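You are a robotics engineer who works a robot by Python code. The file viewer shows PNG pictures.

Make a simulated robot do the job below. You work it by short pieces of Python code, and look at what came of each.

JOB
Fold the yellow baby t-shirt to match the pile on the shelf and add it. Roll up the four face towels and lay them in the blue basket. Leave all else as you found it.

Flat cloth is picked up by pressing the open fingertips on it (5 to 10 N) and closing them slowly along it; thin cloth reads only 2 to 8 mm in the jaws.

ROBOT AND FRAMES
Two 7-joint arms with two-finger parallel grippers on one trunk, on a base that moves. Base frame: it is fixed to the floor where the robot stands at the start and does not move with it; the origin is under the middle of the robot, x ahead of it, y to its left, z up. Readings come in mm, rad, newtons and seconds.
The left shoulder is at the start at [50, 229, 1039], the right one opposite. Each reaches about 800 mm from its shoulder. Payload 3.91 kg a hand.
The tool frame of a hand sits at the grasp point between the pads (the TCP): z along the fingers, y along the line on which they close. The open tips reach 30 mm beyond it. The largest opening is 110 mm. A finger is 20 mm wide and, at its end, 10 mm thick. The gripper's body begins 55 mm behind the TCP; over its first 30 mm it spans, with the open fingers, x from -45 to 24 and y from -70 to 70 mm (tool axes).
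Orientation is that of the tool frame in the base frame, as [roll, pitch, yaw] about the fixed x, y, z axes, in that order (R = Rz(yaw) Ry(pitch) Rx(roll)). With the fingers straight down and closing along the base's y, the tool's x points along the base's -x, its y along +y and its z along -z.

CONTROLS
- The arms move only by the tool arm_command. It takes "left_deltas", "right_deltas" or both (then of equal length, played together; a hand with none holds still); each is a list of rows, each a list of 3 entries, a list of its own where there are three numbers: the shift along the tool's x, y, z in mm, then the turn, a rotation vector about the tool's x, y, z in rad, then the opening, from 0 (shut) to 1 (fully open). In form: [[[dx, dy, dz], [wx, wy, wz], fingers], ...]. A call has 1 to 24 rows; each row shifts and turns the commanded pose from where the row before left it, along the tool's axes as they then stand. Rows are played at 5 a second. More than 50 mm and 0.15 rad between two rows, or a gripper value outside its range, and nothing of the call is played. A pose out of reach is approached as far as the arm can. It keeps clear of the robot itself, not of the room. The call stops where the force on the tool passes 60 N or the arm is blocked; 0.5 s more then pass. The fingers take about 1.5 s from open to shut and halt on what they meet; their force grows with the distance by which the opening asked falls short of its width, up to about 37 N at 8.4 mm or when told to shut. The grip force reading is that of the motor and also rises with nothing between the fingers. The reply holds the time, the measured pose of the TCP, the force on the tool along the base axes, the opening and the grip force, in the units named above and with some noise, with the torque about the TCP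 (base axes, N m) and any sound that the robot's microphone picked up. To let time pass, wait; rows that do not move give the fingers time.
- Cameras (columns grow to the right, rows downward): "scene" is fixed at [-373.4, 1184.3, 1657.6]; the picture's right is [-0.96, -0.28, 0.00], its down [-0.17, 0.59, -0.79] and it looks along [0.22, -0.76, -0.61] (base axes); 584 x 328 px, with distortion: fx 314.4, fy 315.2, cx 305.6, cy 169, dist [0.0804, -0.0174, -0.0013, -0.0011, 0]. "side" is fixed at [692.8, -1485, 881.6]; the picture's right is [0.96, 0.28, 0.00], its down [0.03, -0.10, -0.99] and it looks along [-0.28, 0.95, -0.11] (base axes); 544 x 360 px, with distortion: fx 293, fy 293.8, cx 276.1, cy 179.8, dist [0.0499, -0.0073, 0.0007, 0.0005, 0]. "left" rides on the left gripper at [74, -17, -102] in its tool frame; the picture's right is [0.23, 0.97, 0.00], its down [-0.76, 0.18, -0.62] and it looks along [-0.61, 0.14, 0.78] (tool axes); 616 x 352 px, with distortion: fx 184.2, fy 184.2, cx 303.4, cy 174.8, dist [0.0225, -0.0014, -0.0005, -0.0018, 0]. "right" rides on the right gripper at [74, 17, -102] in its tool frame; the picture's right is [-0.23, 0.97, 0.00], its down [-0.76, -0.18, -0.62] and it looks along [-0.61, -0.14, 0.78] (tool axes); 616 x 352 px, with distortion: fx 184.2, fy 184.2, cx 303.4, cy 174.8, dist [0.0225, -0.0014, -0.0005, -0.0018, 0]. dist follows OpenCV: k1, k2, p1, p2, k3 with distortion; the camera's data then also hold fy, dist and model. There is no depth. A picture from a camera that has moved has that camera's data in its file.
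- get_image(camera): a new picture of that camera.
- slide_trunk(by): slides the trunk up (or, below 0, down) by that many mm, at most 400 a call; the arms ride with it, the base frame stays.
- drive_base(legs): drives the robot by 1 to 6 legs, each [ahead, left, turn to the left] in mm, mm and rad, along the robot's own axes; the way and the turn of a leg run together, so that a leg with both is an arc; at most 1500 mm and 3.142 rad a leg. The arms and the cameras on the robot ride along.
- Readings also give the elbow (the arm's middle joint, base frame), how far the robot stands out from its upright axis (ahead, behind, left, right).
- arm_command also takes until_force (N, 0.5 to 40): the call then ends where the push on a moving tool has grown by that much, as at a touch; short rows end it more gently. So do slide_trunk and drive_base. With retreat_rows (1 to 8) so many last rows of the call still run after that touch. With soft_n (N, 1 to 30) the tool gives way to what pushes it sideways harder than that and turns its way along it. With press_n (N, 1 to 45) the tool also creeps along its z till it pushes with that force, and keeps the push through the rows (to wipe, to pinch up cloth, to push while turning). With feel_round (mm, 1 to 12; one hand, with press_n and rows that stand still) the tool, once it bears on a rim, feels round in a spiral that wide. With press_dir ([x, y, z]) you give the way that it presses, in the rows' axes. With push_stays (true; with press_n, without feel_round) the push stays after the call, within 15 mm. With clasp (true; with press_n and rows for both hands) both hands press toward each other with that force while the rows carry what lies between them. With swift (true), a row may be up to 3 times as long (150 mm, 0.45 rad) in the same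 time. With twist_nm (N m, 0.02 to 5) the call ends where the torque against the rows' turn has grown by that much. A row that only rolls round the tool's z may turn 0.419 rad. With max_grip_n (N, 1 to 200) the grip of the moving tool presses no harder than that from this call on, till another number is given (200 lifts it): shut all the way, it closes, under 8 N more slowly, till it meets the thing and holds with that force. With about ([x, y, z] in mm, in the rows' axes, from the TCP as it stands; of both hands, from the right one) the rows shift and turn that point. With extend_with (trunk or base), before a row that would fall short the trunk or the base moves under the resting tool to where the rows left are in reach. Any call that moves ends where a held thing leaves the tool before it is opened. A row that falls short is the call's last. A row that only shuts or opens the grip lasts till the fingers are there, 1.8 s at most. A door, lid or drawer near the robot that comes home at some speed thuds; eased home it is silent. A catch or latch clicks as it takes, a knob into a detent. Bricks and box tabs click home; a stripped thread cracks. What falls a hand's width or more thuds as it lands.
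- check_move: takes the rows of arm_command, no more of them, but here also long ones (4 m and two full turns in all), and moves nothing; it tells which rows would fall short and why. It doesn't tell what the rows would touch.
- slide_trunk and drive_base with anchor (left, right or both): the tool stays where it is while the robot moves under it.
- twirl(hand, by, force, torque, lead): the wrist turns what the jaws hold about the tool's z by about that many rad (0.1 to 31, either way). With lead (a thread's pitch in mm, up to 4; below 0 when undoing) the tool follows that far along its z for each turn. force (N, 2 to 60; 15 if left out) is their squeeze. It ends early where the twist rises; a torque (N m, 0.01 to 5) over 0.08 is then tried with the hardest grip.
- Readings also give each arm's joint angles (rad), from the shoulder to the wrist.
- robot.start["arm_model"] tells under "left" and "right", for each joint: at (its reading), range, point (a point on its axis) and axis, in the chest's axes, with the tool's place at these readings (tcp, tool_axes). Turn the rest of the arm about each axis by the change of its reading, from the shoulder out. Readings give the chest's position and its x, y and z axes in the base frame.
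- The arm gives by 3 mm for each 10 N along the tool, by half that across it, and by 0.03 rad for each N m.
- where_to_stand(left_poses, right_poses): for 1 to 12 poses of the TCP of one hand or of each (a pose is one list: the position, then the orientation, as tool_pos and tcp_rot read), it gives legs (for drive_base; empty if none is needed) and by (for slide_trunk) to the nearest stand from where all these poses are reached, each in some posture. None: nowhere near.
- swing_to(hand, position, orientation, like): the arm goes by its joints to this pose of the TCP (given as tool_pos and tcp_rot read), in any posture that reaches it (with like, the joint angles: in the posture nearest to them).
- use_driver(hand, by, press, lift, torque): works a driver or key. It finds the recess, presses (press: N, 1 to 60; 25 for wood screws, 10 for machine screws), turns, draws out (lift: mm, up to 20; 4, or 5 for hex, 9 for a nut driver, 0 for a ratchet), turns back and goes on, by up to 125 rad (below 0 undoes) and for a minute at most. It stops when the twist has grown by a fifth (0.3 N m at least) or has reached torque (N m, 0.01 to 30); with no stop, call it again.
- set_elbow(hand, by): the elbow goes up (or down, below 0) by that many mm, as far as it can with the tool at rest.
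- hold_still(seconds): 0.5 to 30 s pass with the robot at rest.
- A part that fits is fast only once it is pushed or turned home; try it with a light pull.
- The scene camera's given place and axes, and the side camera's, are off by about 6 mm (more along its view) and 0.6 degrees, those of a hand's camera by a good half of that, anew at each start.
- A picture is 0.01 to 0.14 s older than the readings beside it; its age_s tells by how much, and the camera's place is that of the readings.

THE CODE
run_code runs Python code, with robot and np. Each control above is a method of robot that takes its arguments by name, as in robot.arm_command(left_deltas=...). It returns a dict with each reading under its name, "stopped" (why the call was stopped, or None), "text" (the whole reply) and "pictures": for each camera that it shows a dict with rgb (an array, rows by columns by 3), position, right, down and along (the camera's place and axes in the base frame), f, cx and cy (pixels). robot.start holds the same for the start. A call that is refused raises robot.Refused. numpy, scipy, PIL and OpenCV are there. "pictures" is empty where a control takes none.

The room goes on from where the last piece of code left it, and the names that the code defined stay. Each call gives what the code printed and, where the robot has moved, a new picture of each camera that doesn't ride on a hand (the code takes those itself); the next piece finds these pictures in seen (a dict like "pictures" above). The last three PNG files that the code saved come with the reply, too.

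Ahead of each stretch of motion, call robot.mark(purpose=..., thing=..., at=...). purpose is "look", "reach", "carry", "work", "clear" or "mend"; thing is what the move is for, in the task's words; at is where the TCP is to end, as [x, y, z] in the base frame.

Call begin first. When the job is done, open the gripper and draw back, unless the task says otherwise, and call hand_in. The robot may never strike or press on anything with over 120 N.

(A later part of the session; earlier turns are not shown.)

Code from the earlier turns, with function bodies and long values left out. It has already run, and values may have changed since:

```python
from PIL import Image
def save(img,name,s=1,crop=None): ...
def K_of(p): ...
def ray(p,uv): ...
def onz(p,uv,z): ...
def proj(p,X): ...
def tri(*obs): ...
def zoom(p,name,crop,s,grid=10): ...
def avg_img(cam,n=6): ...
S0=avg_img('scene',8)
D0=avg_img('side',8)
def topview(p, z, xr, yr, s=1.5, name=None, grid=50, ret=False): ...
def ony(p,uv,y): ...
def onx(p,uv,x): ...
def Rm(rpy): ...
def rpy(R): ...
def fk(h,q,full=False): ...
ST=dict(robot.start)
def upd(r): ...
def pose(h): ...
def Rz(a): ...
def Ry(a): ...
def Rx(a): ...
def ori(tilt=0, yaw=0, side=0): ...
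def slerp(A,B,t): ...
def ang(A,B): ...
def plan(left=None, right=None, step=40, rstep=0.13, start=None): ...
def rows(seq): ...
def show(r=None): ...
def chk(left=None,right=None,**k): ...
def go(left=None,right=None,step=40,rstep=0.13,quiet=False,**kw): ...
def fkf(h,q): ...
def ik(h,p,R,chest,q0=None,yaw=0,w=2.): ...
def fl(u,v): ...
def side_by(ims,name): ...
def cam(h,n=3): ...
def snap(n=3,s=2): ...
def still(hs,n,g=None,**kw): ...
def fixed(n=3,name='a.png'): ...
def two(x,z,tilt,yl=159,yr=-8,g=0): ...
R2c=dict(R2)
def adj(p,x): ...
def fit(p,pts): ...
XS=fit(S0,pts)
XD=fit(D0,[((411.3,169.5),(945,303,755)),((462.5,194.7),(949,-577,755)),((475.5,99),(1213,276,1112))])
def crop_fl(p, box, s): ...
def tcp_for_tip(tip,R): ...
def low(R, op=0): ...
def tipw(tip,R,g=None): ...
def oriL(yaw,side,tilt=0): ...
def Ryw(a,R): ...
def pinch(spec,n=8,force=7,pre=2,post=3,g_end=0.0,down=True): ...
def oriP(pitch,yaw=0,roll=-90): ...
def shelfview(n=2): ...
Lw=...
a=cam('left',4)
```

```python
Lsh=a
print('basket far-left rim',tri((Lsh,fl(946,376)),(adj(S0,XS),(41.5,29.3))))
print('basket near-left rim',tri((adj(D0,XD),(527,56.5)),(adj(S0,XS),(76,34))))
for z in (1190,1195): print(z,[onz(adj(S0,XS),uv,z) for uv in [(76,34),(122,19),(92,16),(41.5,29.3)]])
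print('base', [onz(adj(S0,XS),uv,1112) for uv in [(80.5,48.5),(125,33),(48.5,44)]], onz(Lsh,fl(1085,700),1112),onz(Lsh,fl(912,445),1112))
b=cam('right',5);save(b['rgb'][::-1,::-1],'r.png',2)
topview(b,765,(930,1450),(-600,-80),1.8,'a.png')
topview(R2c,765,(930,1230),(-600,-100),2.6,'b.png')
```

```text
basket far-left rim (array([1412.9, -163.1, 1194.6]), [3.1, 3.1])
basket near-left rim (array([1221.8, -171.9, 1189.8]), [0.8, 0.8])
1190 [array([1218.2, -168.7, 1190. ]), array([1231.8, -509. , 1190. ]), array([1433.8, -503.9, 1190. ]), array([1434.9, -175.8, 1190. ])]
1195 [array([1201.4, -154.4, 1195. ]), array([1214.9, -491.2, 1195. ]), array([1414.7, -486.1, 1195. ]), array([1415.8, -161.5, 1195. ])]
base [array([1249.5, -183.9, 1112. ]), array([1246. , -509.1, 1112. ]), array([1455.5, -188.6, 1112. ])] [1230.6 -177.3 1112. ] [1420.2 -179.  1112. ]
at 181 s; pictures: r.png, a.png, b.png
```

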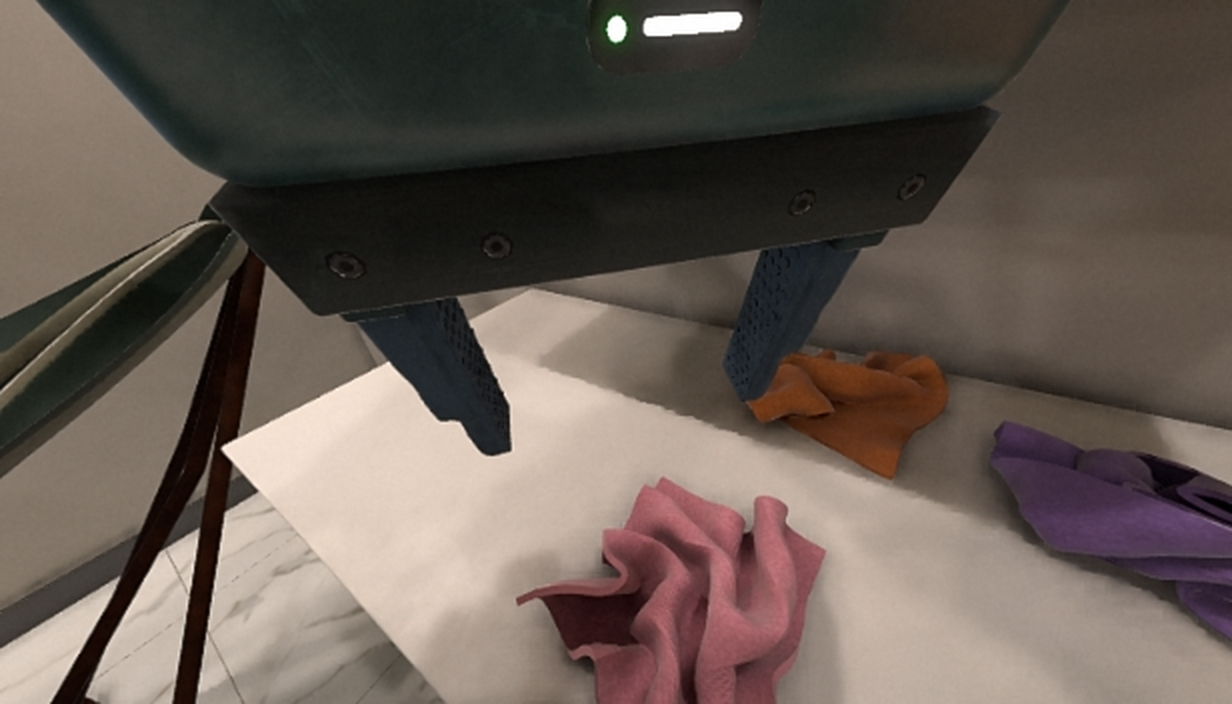

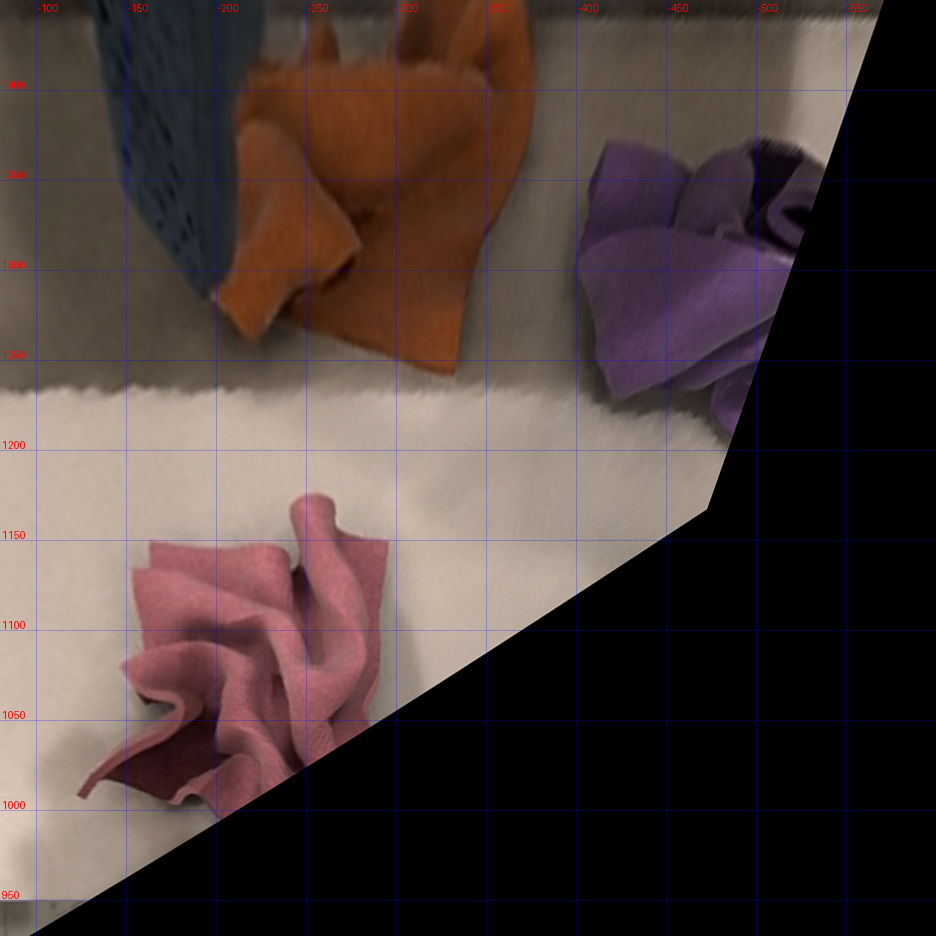

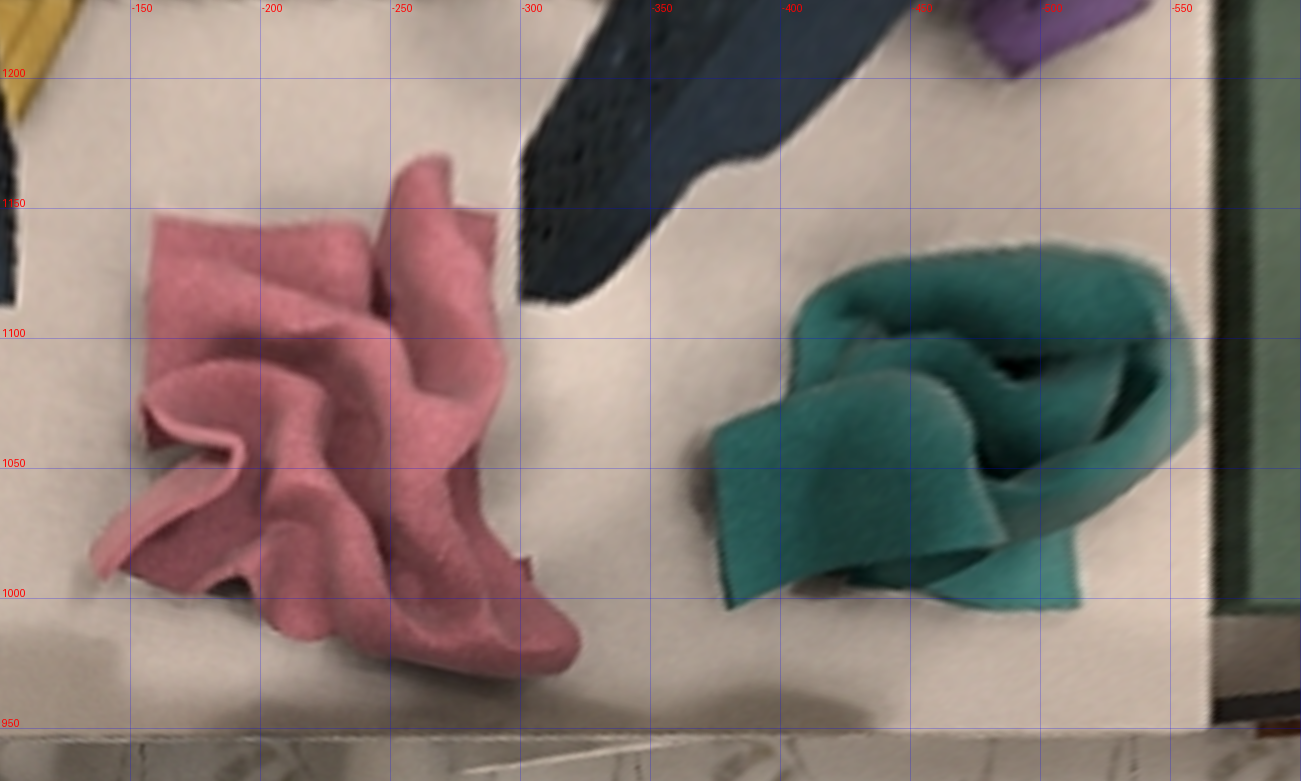

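```python
robot.mark(purpose='reach',thing='pink face towel',at=[1138,-185,790])
Lw=[((1100,30,1180),ori(12,0),0.7),((1095,-90,980),ori(3,0),0.45),((1130,-182,855),ori(0,0),0.33)]
Rw=[((1045,-290,975),ori(15,35),0.7),((1060,-390,950),ori(8,25),0.5),((1085,-420,925),ori(5,20),0.33)]
chk(left=Lw,right=Rw)
go(left=Lw,right=Rw,step=45)
a,b=snap(3)
side_by([topview(a,758,(1040,1220),(-320,-120),3.6,grid=20),topview(b,758,(1040,1220),(-320,-120),3.6,grid=20)],'a.png')
```

```text
every row is in reach
left rows 14 err [-0.9  0.6  0.4] ang 0.008
right rows 14 err [-0.7  0.1 -1.1] ang 0.005
l [1129.1 -181.4  855.4] z [-0.01, 0.01, -1.0] F [0.2, -0.2, 0.5] open 36.5 gf 0.0 elb [1015.8, 88.8, 1106.0] q [1.59, -0.1, -1.81, 1.16, 1.69, -1.37, 1.24]
r [1084.3 -419.9  923.9] z [0.09, 0.03, -1.0] F [0.0, 0.6, 0.3] open 36.5 gf 0.0 elb [829.0, -606.0, 1084.1] q [1.35, 1.24, -1.28, 1.96, -1.64, 1.58, -2.78]
t 183.8 stopped None base [658.3, -93.3, 0.004] chest [659.3, -90.7, 1105.2]
at 184 s; pictures: scene, side, l.png, r.png, a.png
```

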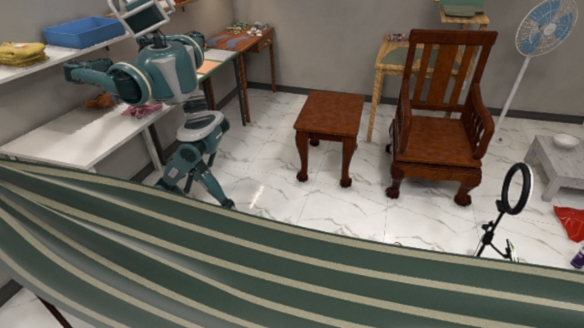

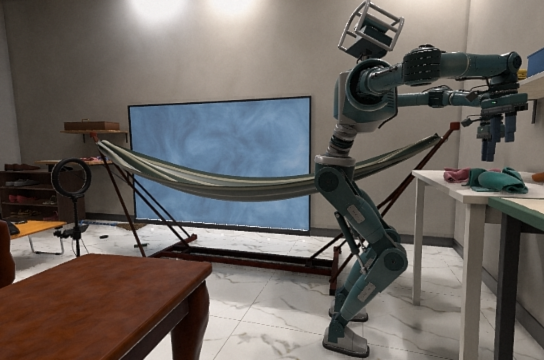

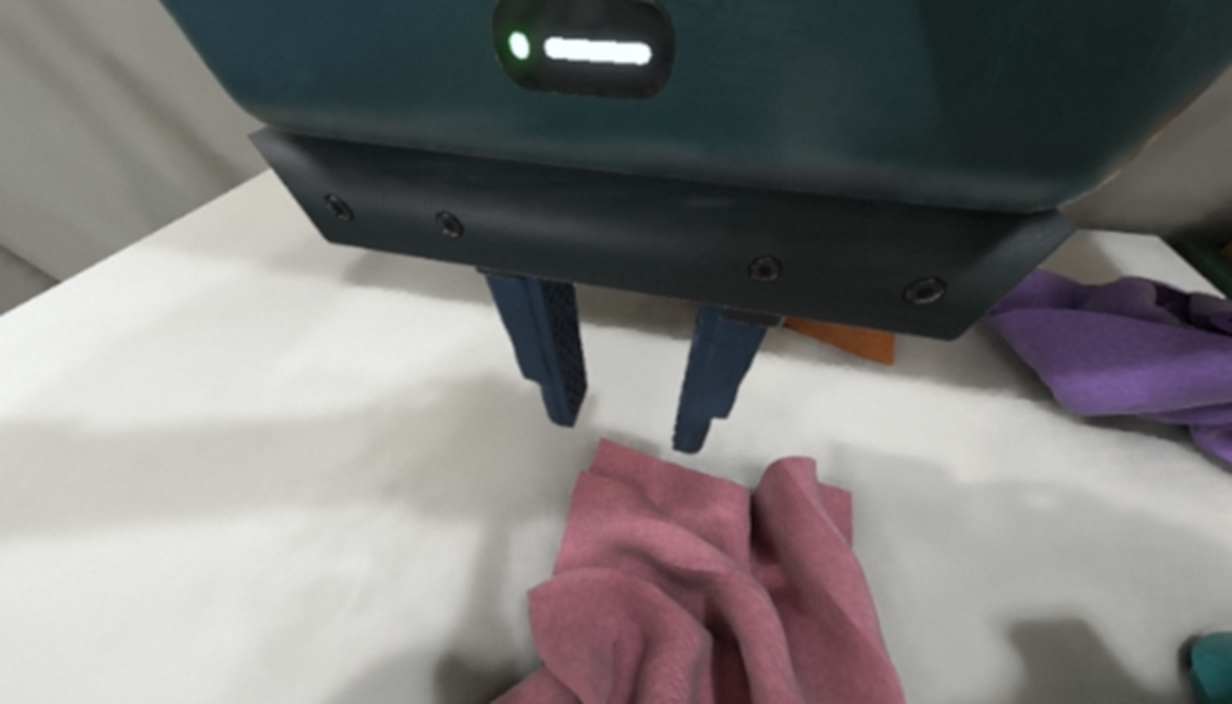

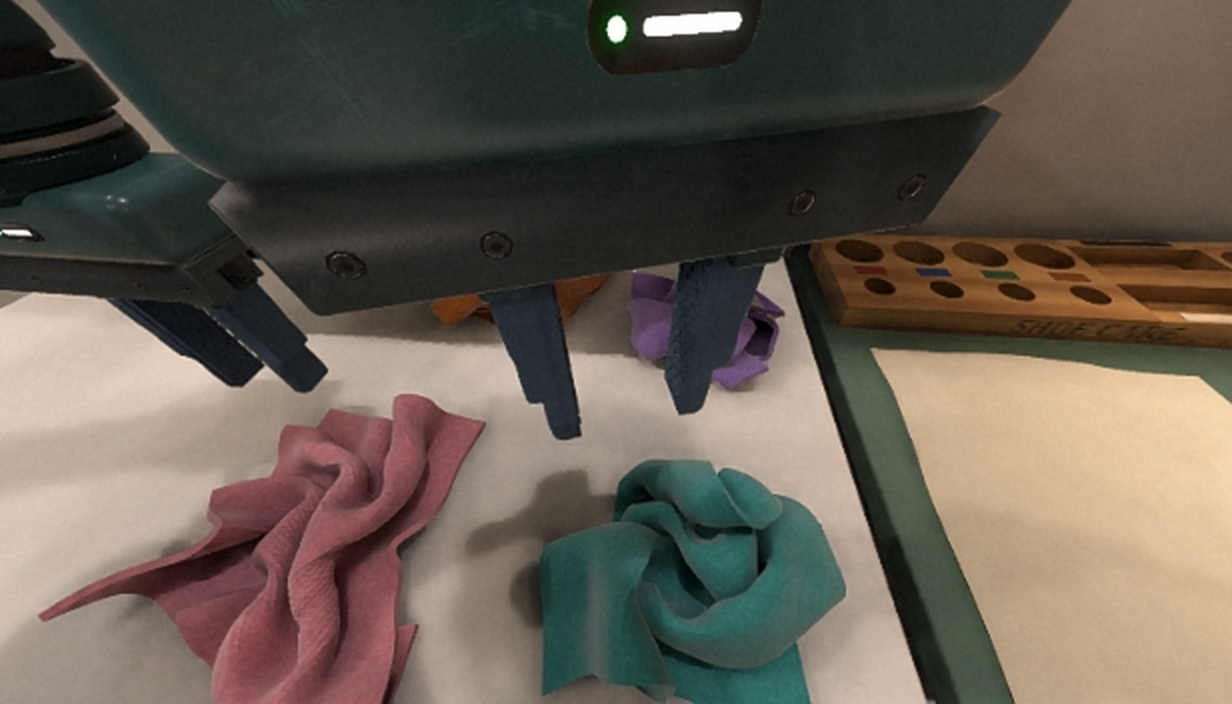

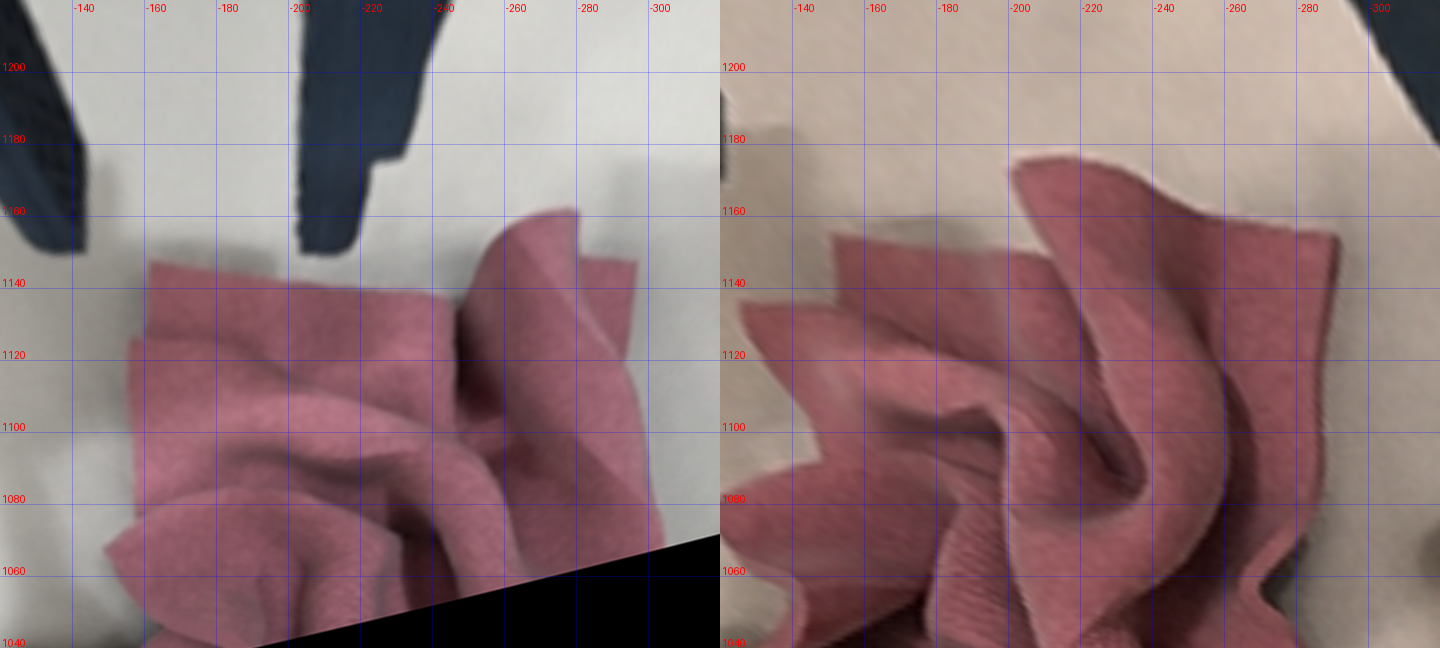

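```python
go(left=[((1133,-187,794),ori(0,-5),0.33)],step=20,quiet=True)
r=pinch({'left':0},n=7,force=7,pre=6,post=4)
robot.mark(purpose='work',thing='pink face towel',at=[1150,-90,815])
if ST['left_opening']>2:
    go(left=[((1136,-180,802),ori(0,-5),0),((1150,-90,818),ori(0,0),0)],step=[6,16])
a,b=snap(2)
topview(b,758,(1000,1220),(-340,-60),3.6,'a.png',grid=20)
```

```text
l [1133.4 -187.6  787.4] z [0.01, -0.0, -1.0] F [0.1, -0.1, 7.2] open 0.0 gf 25.6 elb [1010.1, 73.2, 1066.0] q [1.46, -0.15, -1.88, 1.04, 1.61, -1.26, 1.11]
r [1084.2 -420.1  923.9] z [0.09, 0.03, -1.0] F [0.3, 0.1, -0.2] open 36.5 gf 0.1 elb [829.0, -606.1, 1085.1] q [1.35, 1.23, -1.28, 1.96, -1.64, 1.58, -2.78]
t 190.0 stopped None base [658.3, -93.3, 0.004] chest [658.9, -90.8, 1106.3]
at 190 s; pictures: scene, side, l.png, r.png, a.png
```

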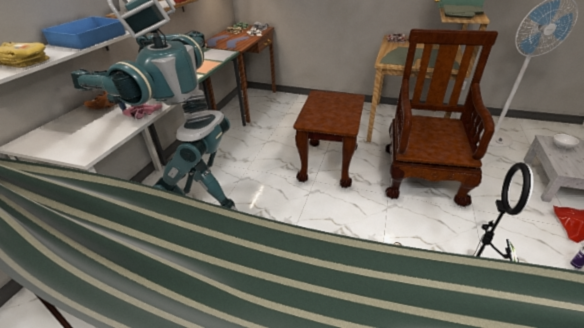

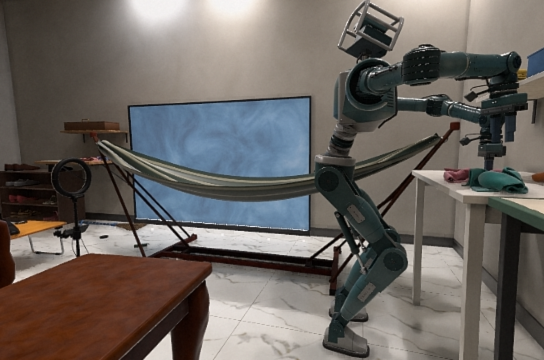

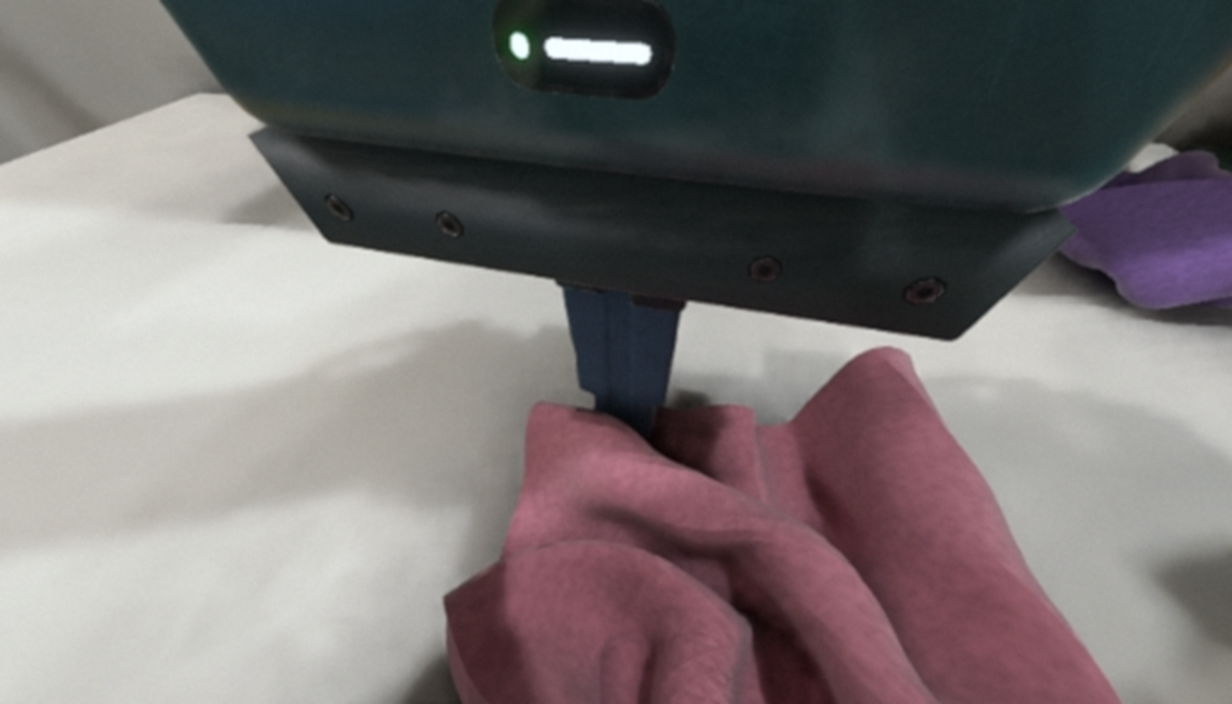

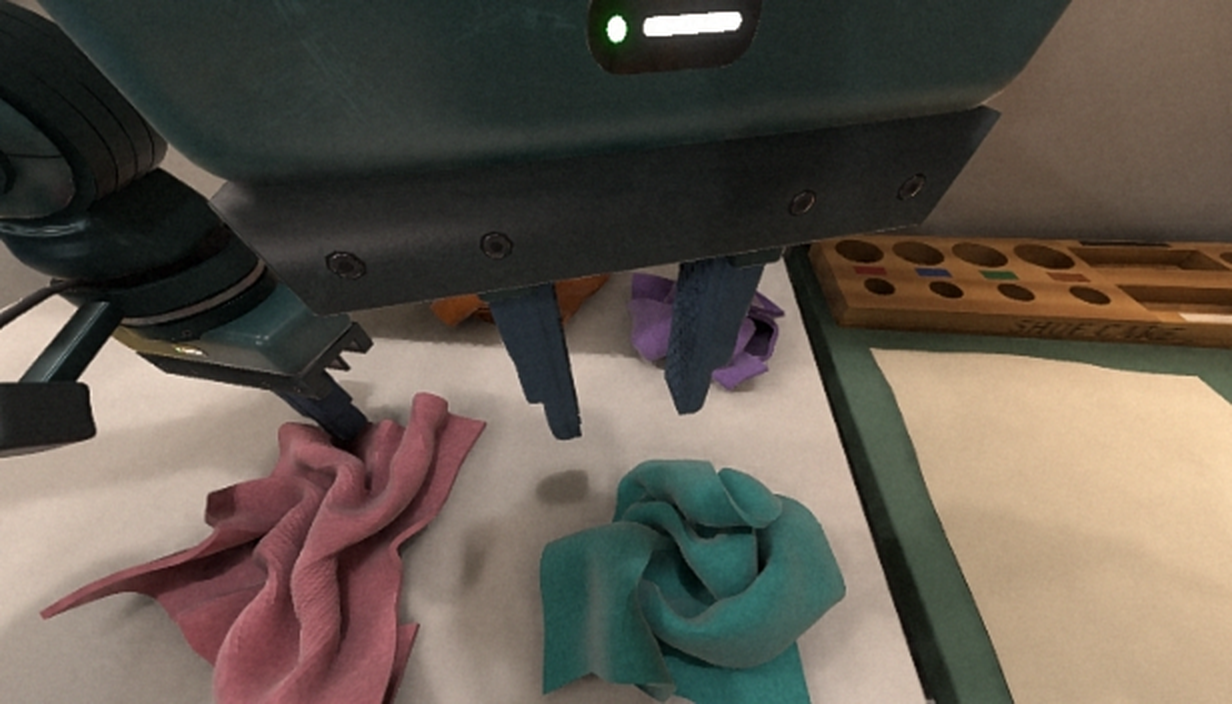

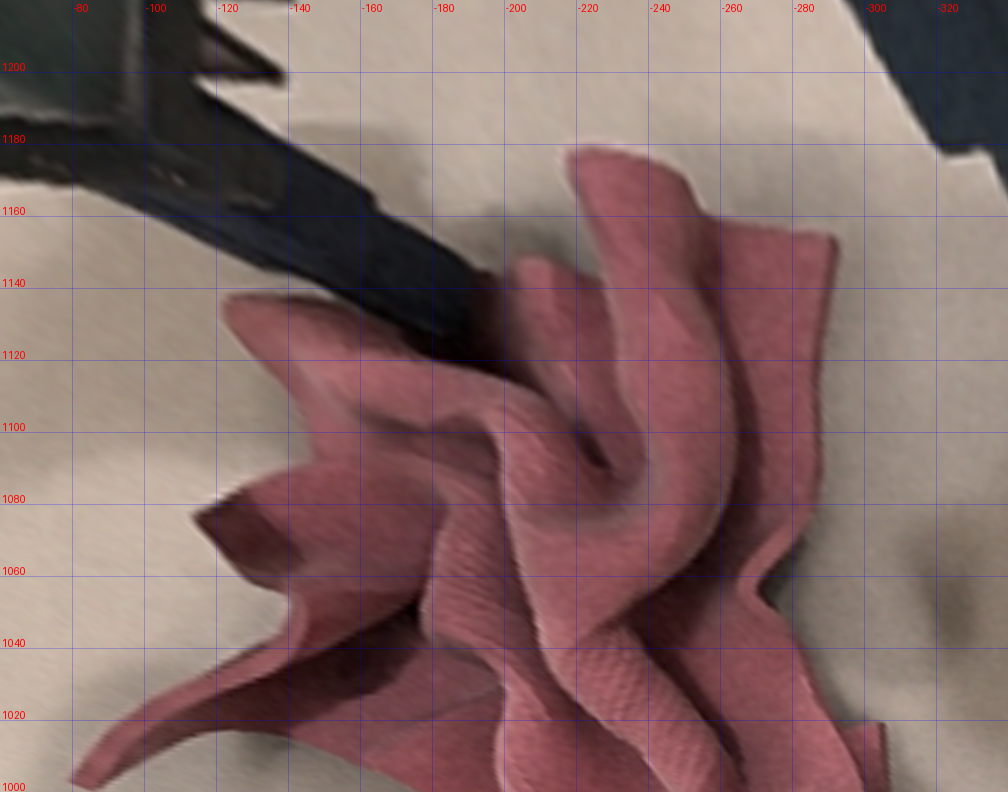

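```python
robot.mark(purpose='mend',thing='pink face towel',at=[1165,-110,787])
p,R=pose('left')
go(left=[((1168,-105,p[2]),ori(0,0),0)],step=10,press_n=4)
a,b=snap(2)
topview(b,758,(1000,1220),(-340,-60),3.6,'a.png',grid=20)
```

```text
left rows 9 err [ 0.1 -0.3  0.8] ang 0.006
l [1168.1 -105.3  788.2] z [-0.0, -0.0, -1.0] F [-0.4, -1.5, 4.6] open 0.0 gf 25.0 elb [1017.0, 139.0, 1067.8] q [1.46, 0.06, -1.85, 1.13, 1.6, -1.26, 1.08]
r [1084.2 -420.2  923.8] z [0.09, 0.03, -1.0] F [0.1, 0.4, 0.0] open 36.5 gf 0.0 elb [829.0, -606.1, 1085.1] q [1.35, 1.23, -1.28, 1.96, -1.64, 1.58, -2.78]
t 192.3 stopped None base [658.3, -93.3, 0.004] chest [659.1, -90.9, 1106.3]
at 193 s; pictures: scene, side, l.png, r.png, a.png
```

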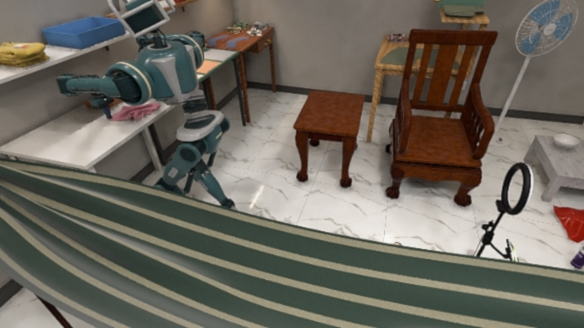

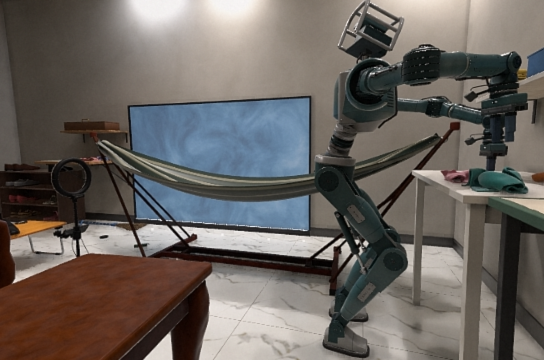

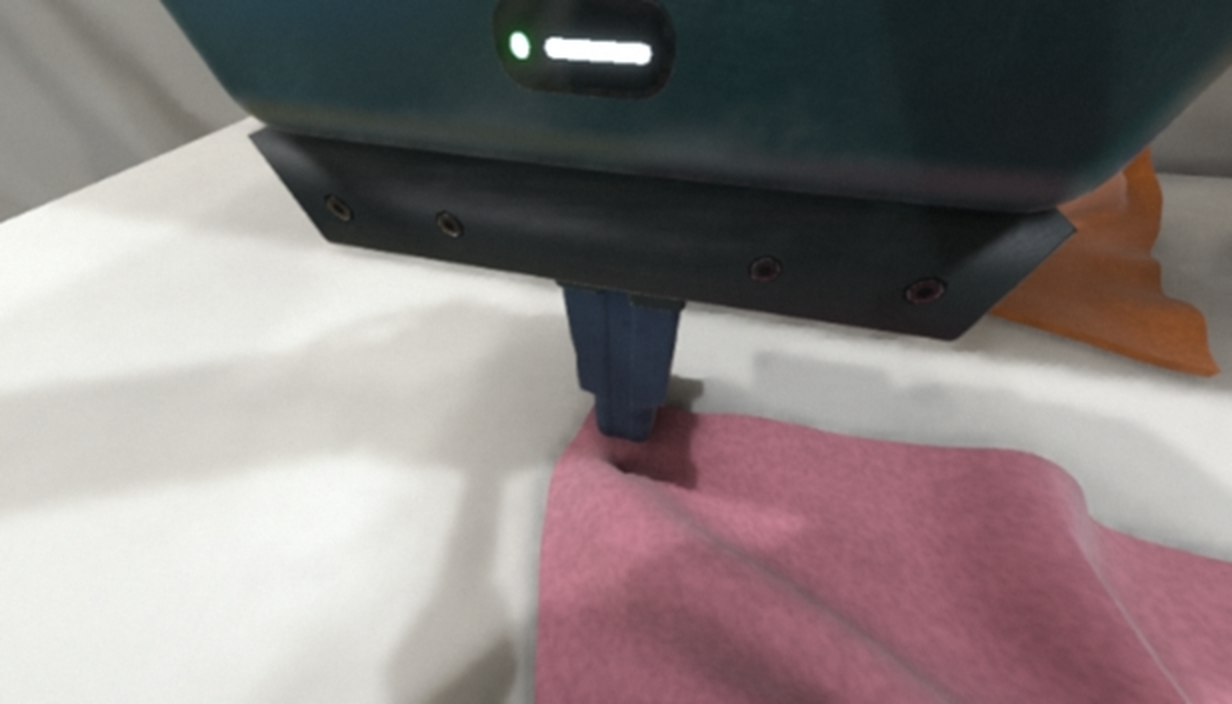

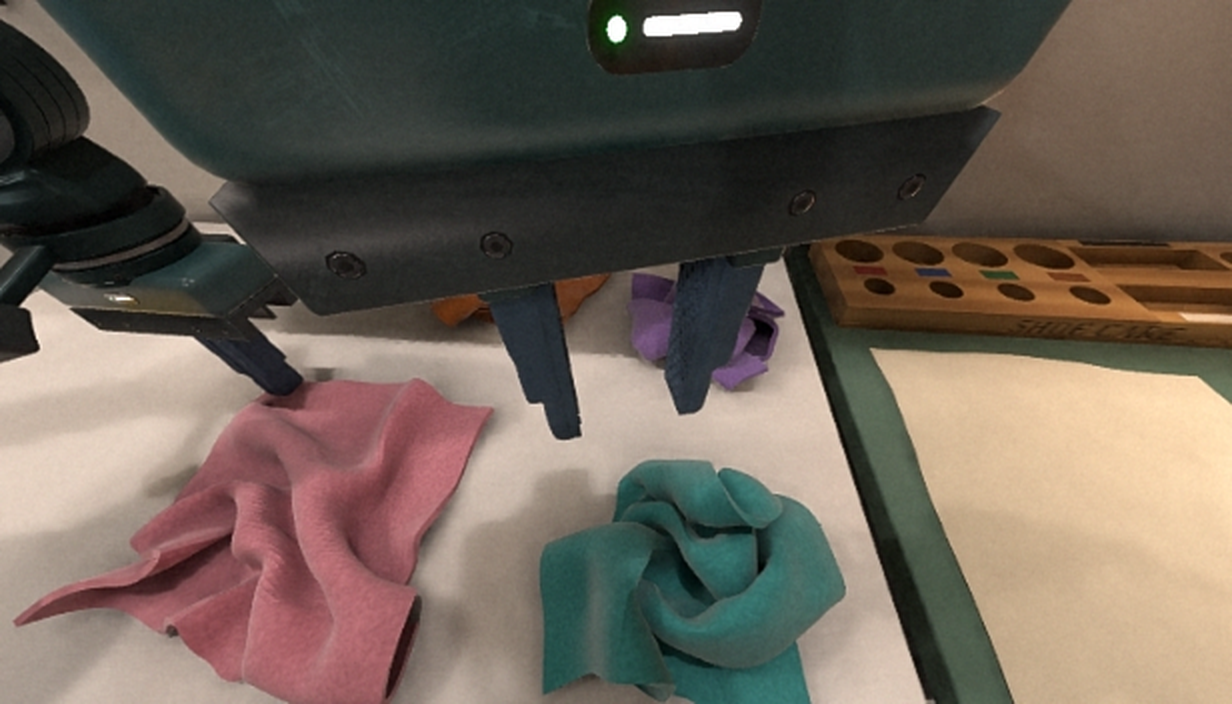

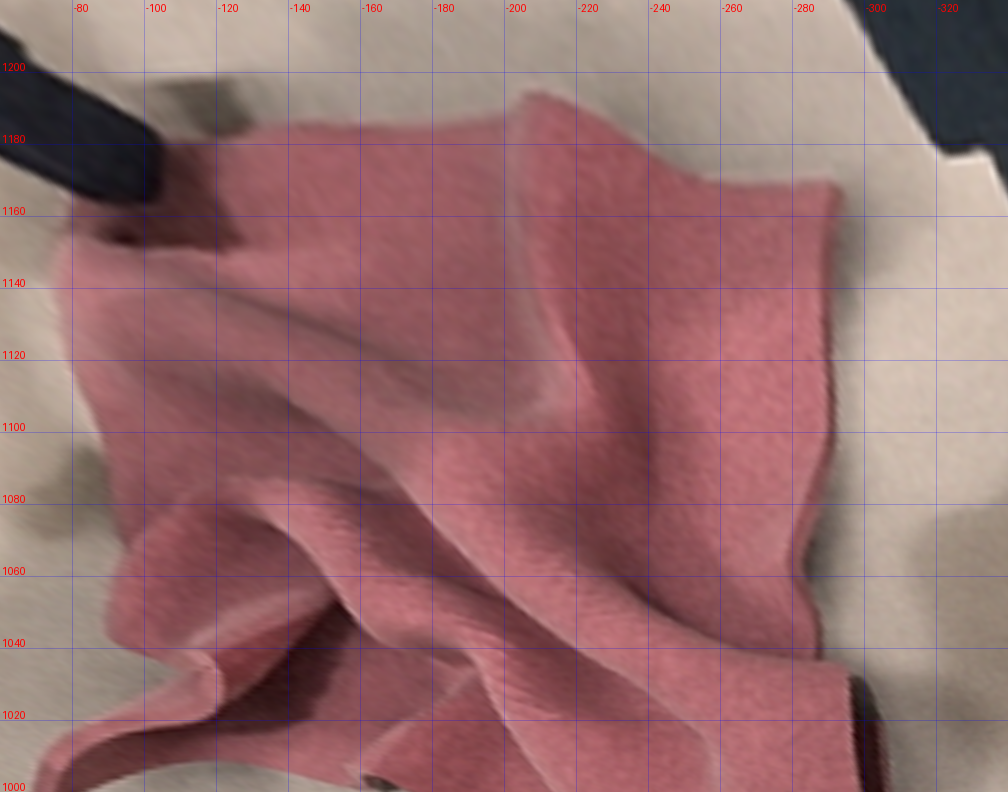

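```python
robot.mark(purpose='reach',thing='pink face towel',at=[1146,-110,788])
Y90=ori(0,-90)
Lw=[((1168,-105,812),ori(0,-10),0.1),((1150,-108,835),ori(0,-70),0.45),((1146,-110,822),Y90,0.45)]
Rw=[((1095,-400,915),ori(4,5),0.35),((1130,-310,860),ori(0,-68),0.45),((1139,-279,822),Y90,0.45)]
chk(left=Lw,right=Rw)
go(left=Lw,right=Rw,step=30)
a,b=snap(2)
side_by([topview(a,758,(1060,1220),(-200,-40),4,grid=20),topview(b,758,(1060,1220),(-340,-180),4,grid=20)],'a.png')
```

```text
every row is in reach
left rows 15 err [ 0.2  0.8 -1.4] ang 0.008
right rows 15 err [-0.3  0.2  0.1] ang 0.003
l [1146.2 -109.2  820.6] z [-0.0, 0.0, -1.0] F [0.1, -0.1, 0.6] open 49.7 gf 0.1 elb [1018.0, 151.9, 1084.8] q [1.51, 0.11, -1.81, 1.29, 1.58, -1.32, -0.38]
r [1138.7 -278.8  822.1] z [-0.0, 0.0, -1.0] F [-0.3, 0.2, 0.1] open 49.5 gf 0.1 elb [942.2, -506.9, 1022.0] q [1.2, 0.71, -1.36, 1.66, -1.85, 1.55, -0.65]
t 196.2 stopped None base [658.3, -93.3, 0.004] chest [659.3, -90.8, 1109.2]
at 196 s; pictures: scene, side, l.png, r.png, a.png
```

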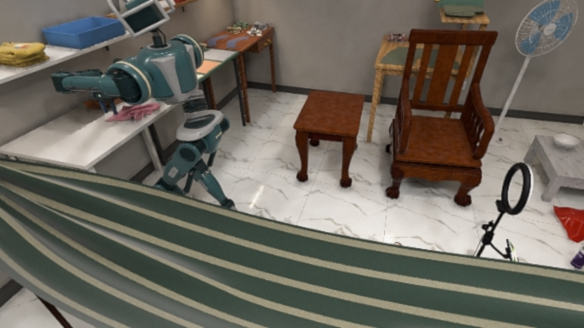

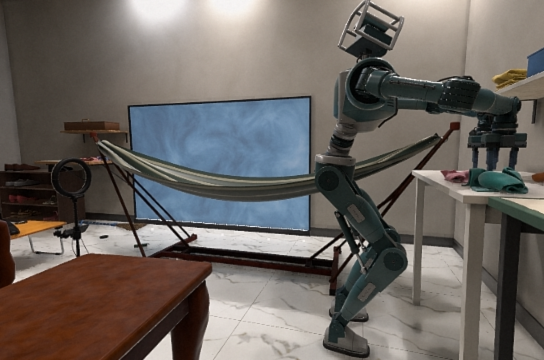

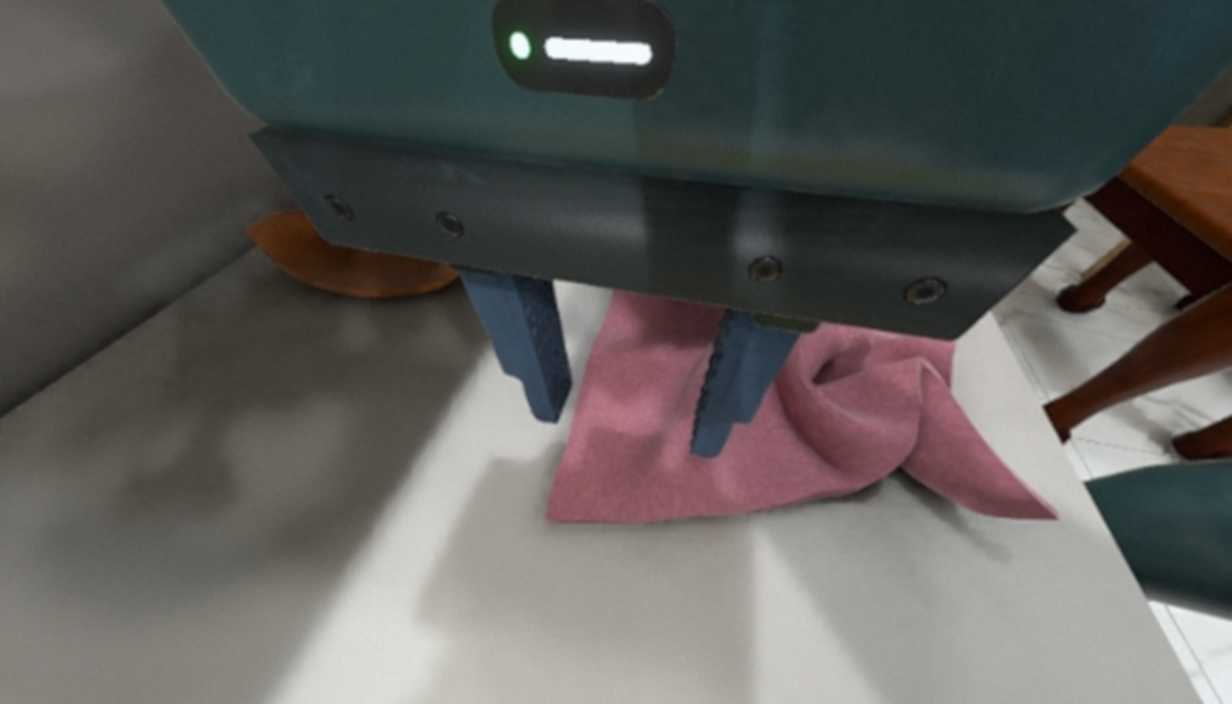

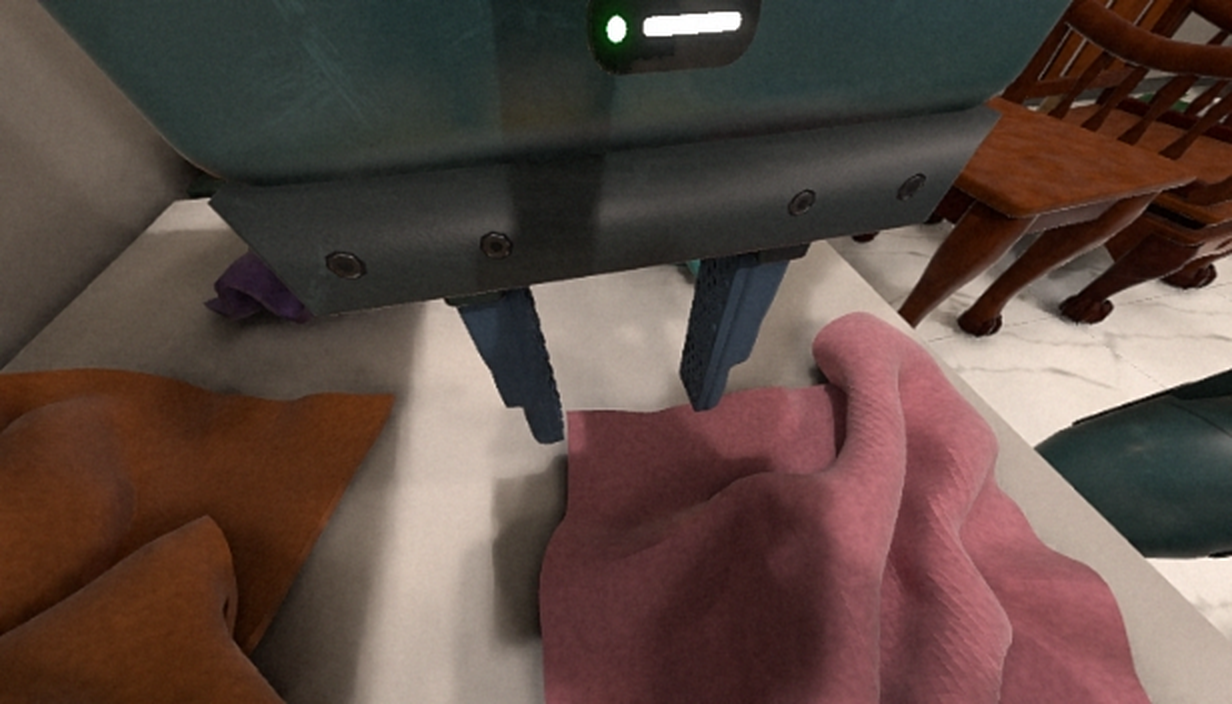

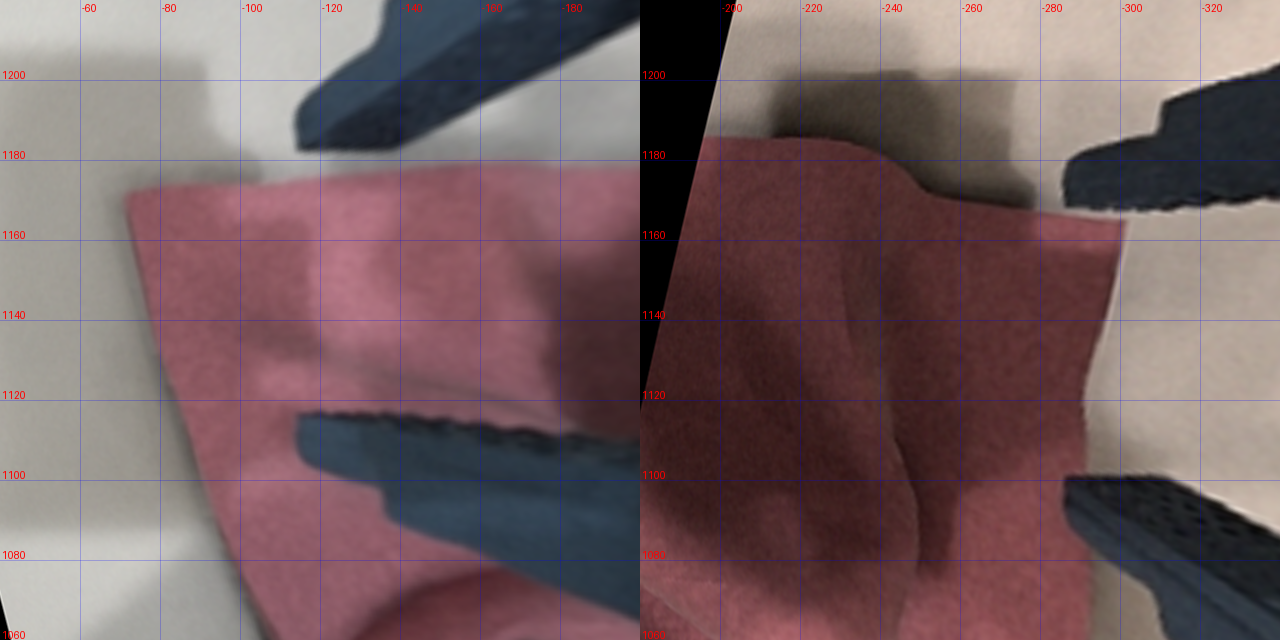

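```python
go(left=[((1137,-96,793),ori(0,-84),0.45)],right=[((1131,-282,793),ori(0,-93),0.45)],step=14,quiet=True)
r=still(['left','right'],6,press_n=7);show()
r=pinch({'left':0,'right':0},n=9,force=7,pre=0,post=3)
a,b=snap(2)
```

```text
l [1137.1  -95.8  787.8] z [0.0, -0.0, -1.0] F [-0.1, 1.0, 7.3] open 49.7 gf 0.1 elb [1015.9, 163.9, 1067.0] q [1.45, 0.14, -1.84, 1.32, 1.52, -1.27, -0.27]
r [1131.1 -281.7  788.2] z [0.0, -0.0, -1.0] F [-0.9, -0.8, 7.1] open 49.5 gf 0.0 elb [935.8, -507.9, 1008.0] q [1.14, 0.71, -1.39, 1.65, -1.91, 1.49, -0.6]
t 198.5 stopped None base [658.3, -93.3, 0.004] chest [658.5, -90.6, 1108.9]
l [1136.5  -96.3  787.7] z [0.0, 0.0, -1.0] F [-1.2, 0.6, 6.8] open 7.0 gf 4.6 elb [1016.0, 162.9, 1067.0] q [1.45, 0.14, -1.84, 1.32, 1.52, -1.27, -0.26]
r [1131.7 -281.   789.2] z [0.0, -0.0, -1.0] F [-1.3, 0.5, 7.4] open 5.7 gf 22.4 elb [936.0, -507.0, 1008.2] q [1.14, 0.71, -1.39, 1.65, -1.9, 1.49, -0.6]
t 207.5 stopped None base [658.3, -93.3, 0.004] chest [658.3, -90.5, 1108.9]
at 208 s; pictures: scene, side, l.png, r.png
```

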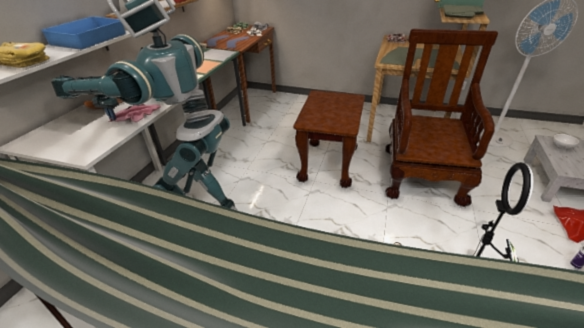

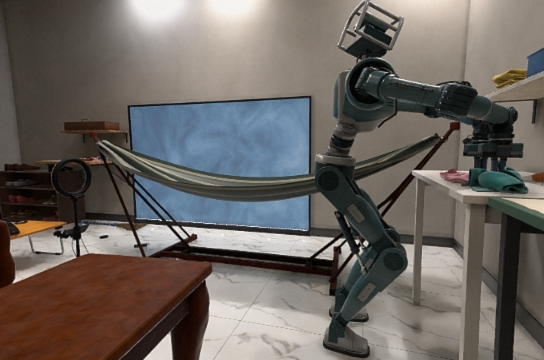

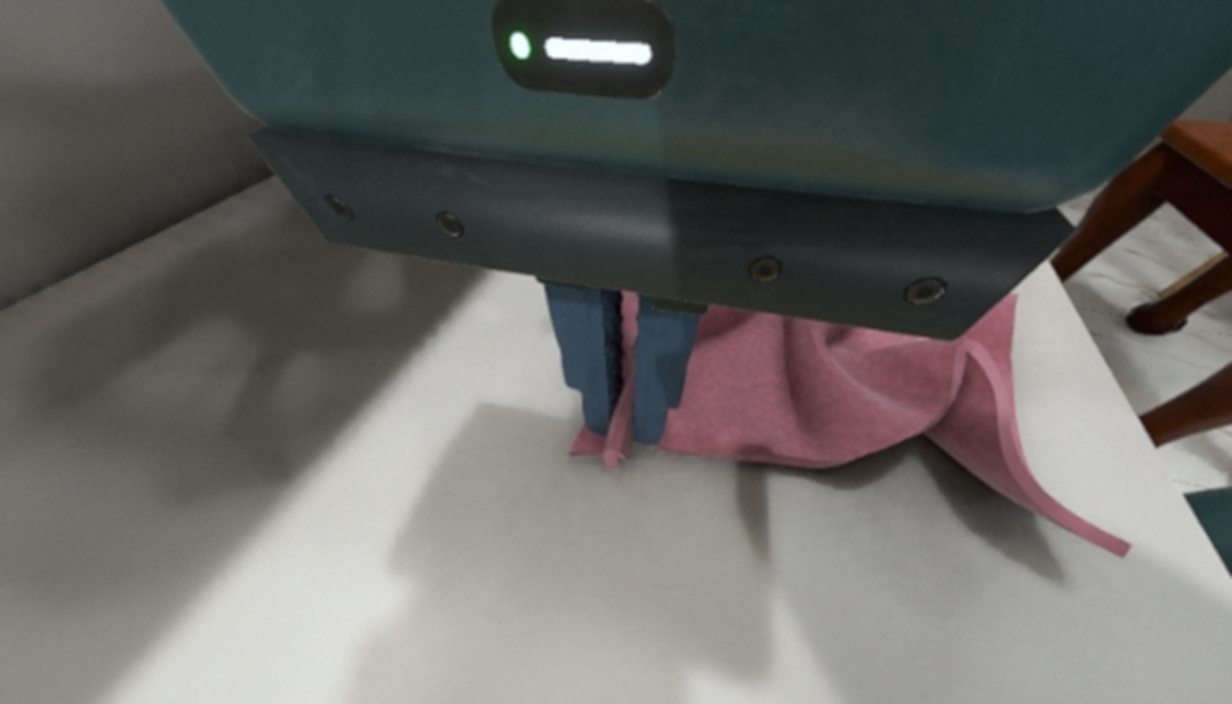

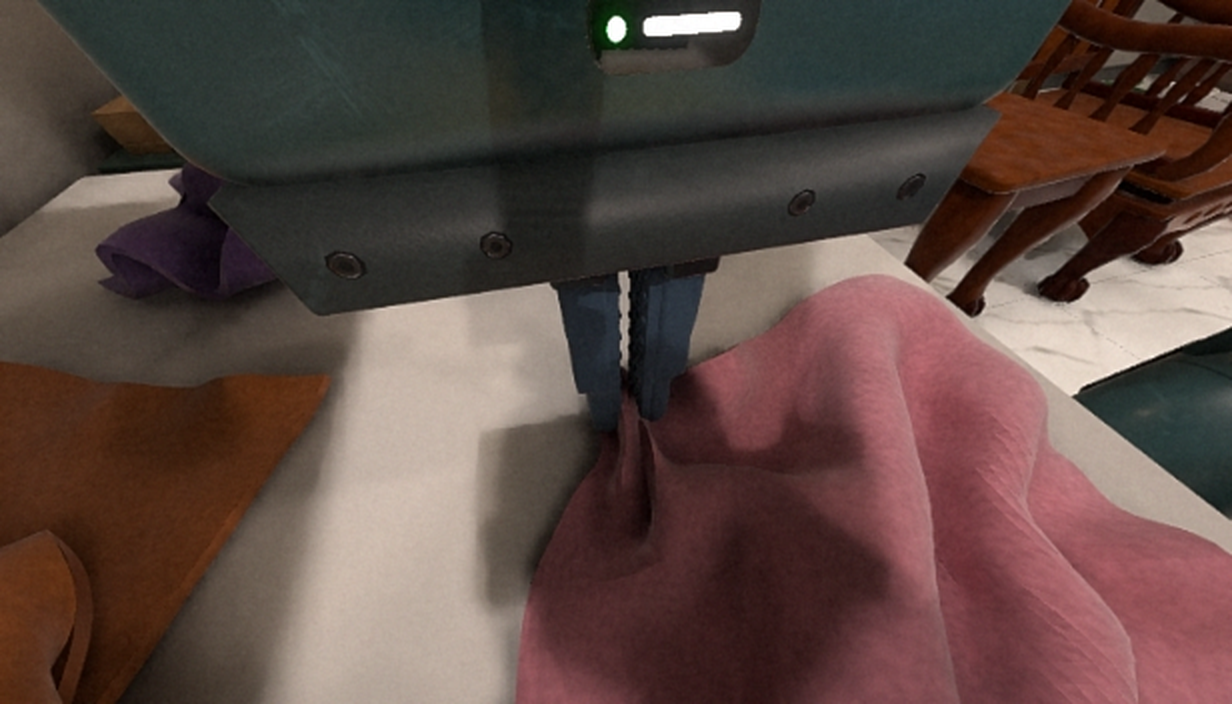

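```python
robot.mark(purpose='work',thing='pink face towel',at=[1085,4,1005])
def pair(x,z,pitch,yl,yr,gl=None,gr=None): return tipw((x,yl,z),oriP(pitch),gl),tipw((x,yr,z),oriP(pitch),gr)
def gop(W,**k): return go(left=[w[0] for w in W],right=[w[1] for w in W],**k)
def chkp(W): chk(left=[w[0] for w in W],right=[w[1] for w in W])
W=[pair(1133,775,0,-93,-281,0,0),pair(1115,850,12,-60,-253),pair(1100,930,30,-20,-214),pair(1110,995,50,4,-190)]
chkp(W+[pair(1210,985,65,4,-190),pair(1025,775,20,4,-190),pair(1050,785,-50,4,-190)])
gop(W,step=[8,24,26,24])
a,b=snap(1);S,D=fixed(2)
```

```text
every row is in reach
left rows 14 err [-0.3  0.9 -2.9] ang 0.007
right rows 14 err [-0.4 -0.6 -2.9] ang 0.003
l [1086.7    4.9 1011.4] z [0.77, -0.0, -0.64] F [0.2, 0.8, 0.6] open 6.8 gf 4.4 elb [957.0, 298.1, 1202.9] q [1.97, 0.6, -1.83, 2.36, 0.92, -1.5, 0.27]
r [1086.6 -190.6 1011.4] z [0.77, 0.0, -0.64] F [0.7, 0.1, -0.1] open 5.1 gf 37.2 elb [971.0, -487.8, 1096.0] q [1.53, 0.64, -1.41, 2.37, -2.38, 1.78, 0.02]
t 211.1 stopped None base [658.3, -93.3, 0.004] chest [659.3, -90.8, 1104.3]
at 213 s; pictures: scene, side, l.png, r.png, a.png
```

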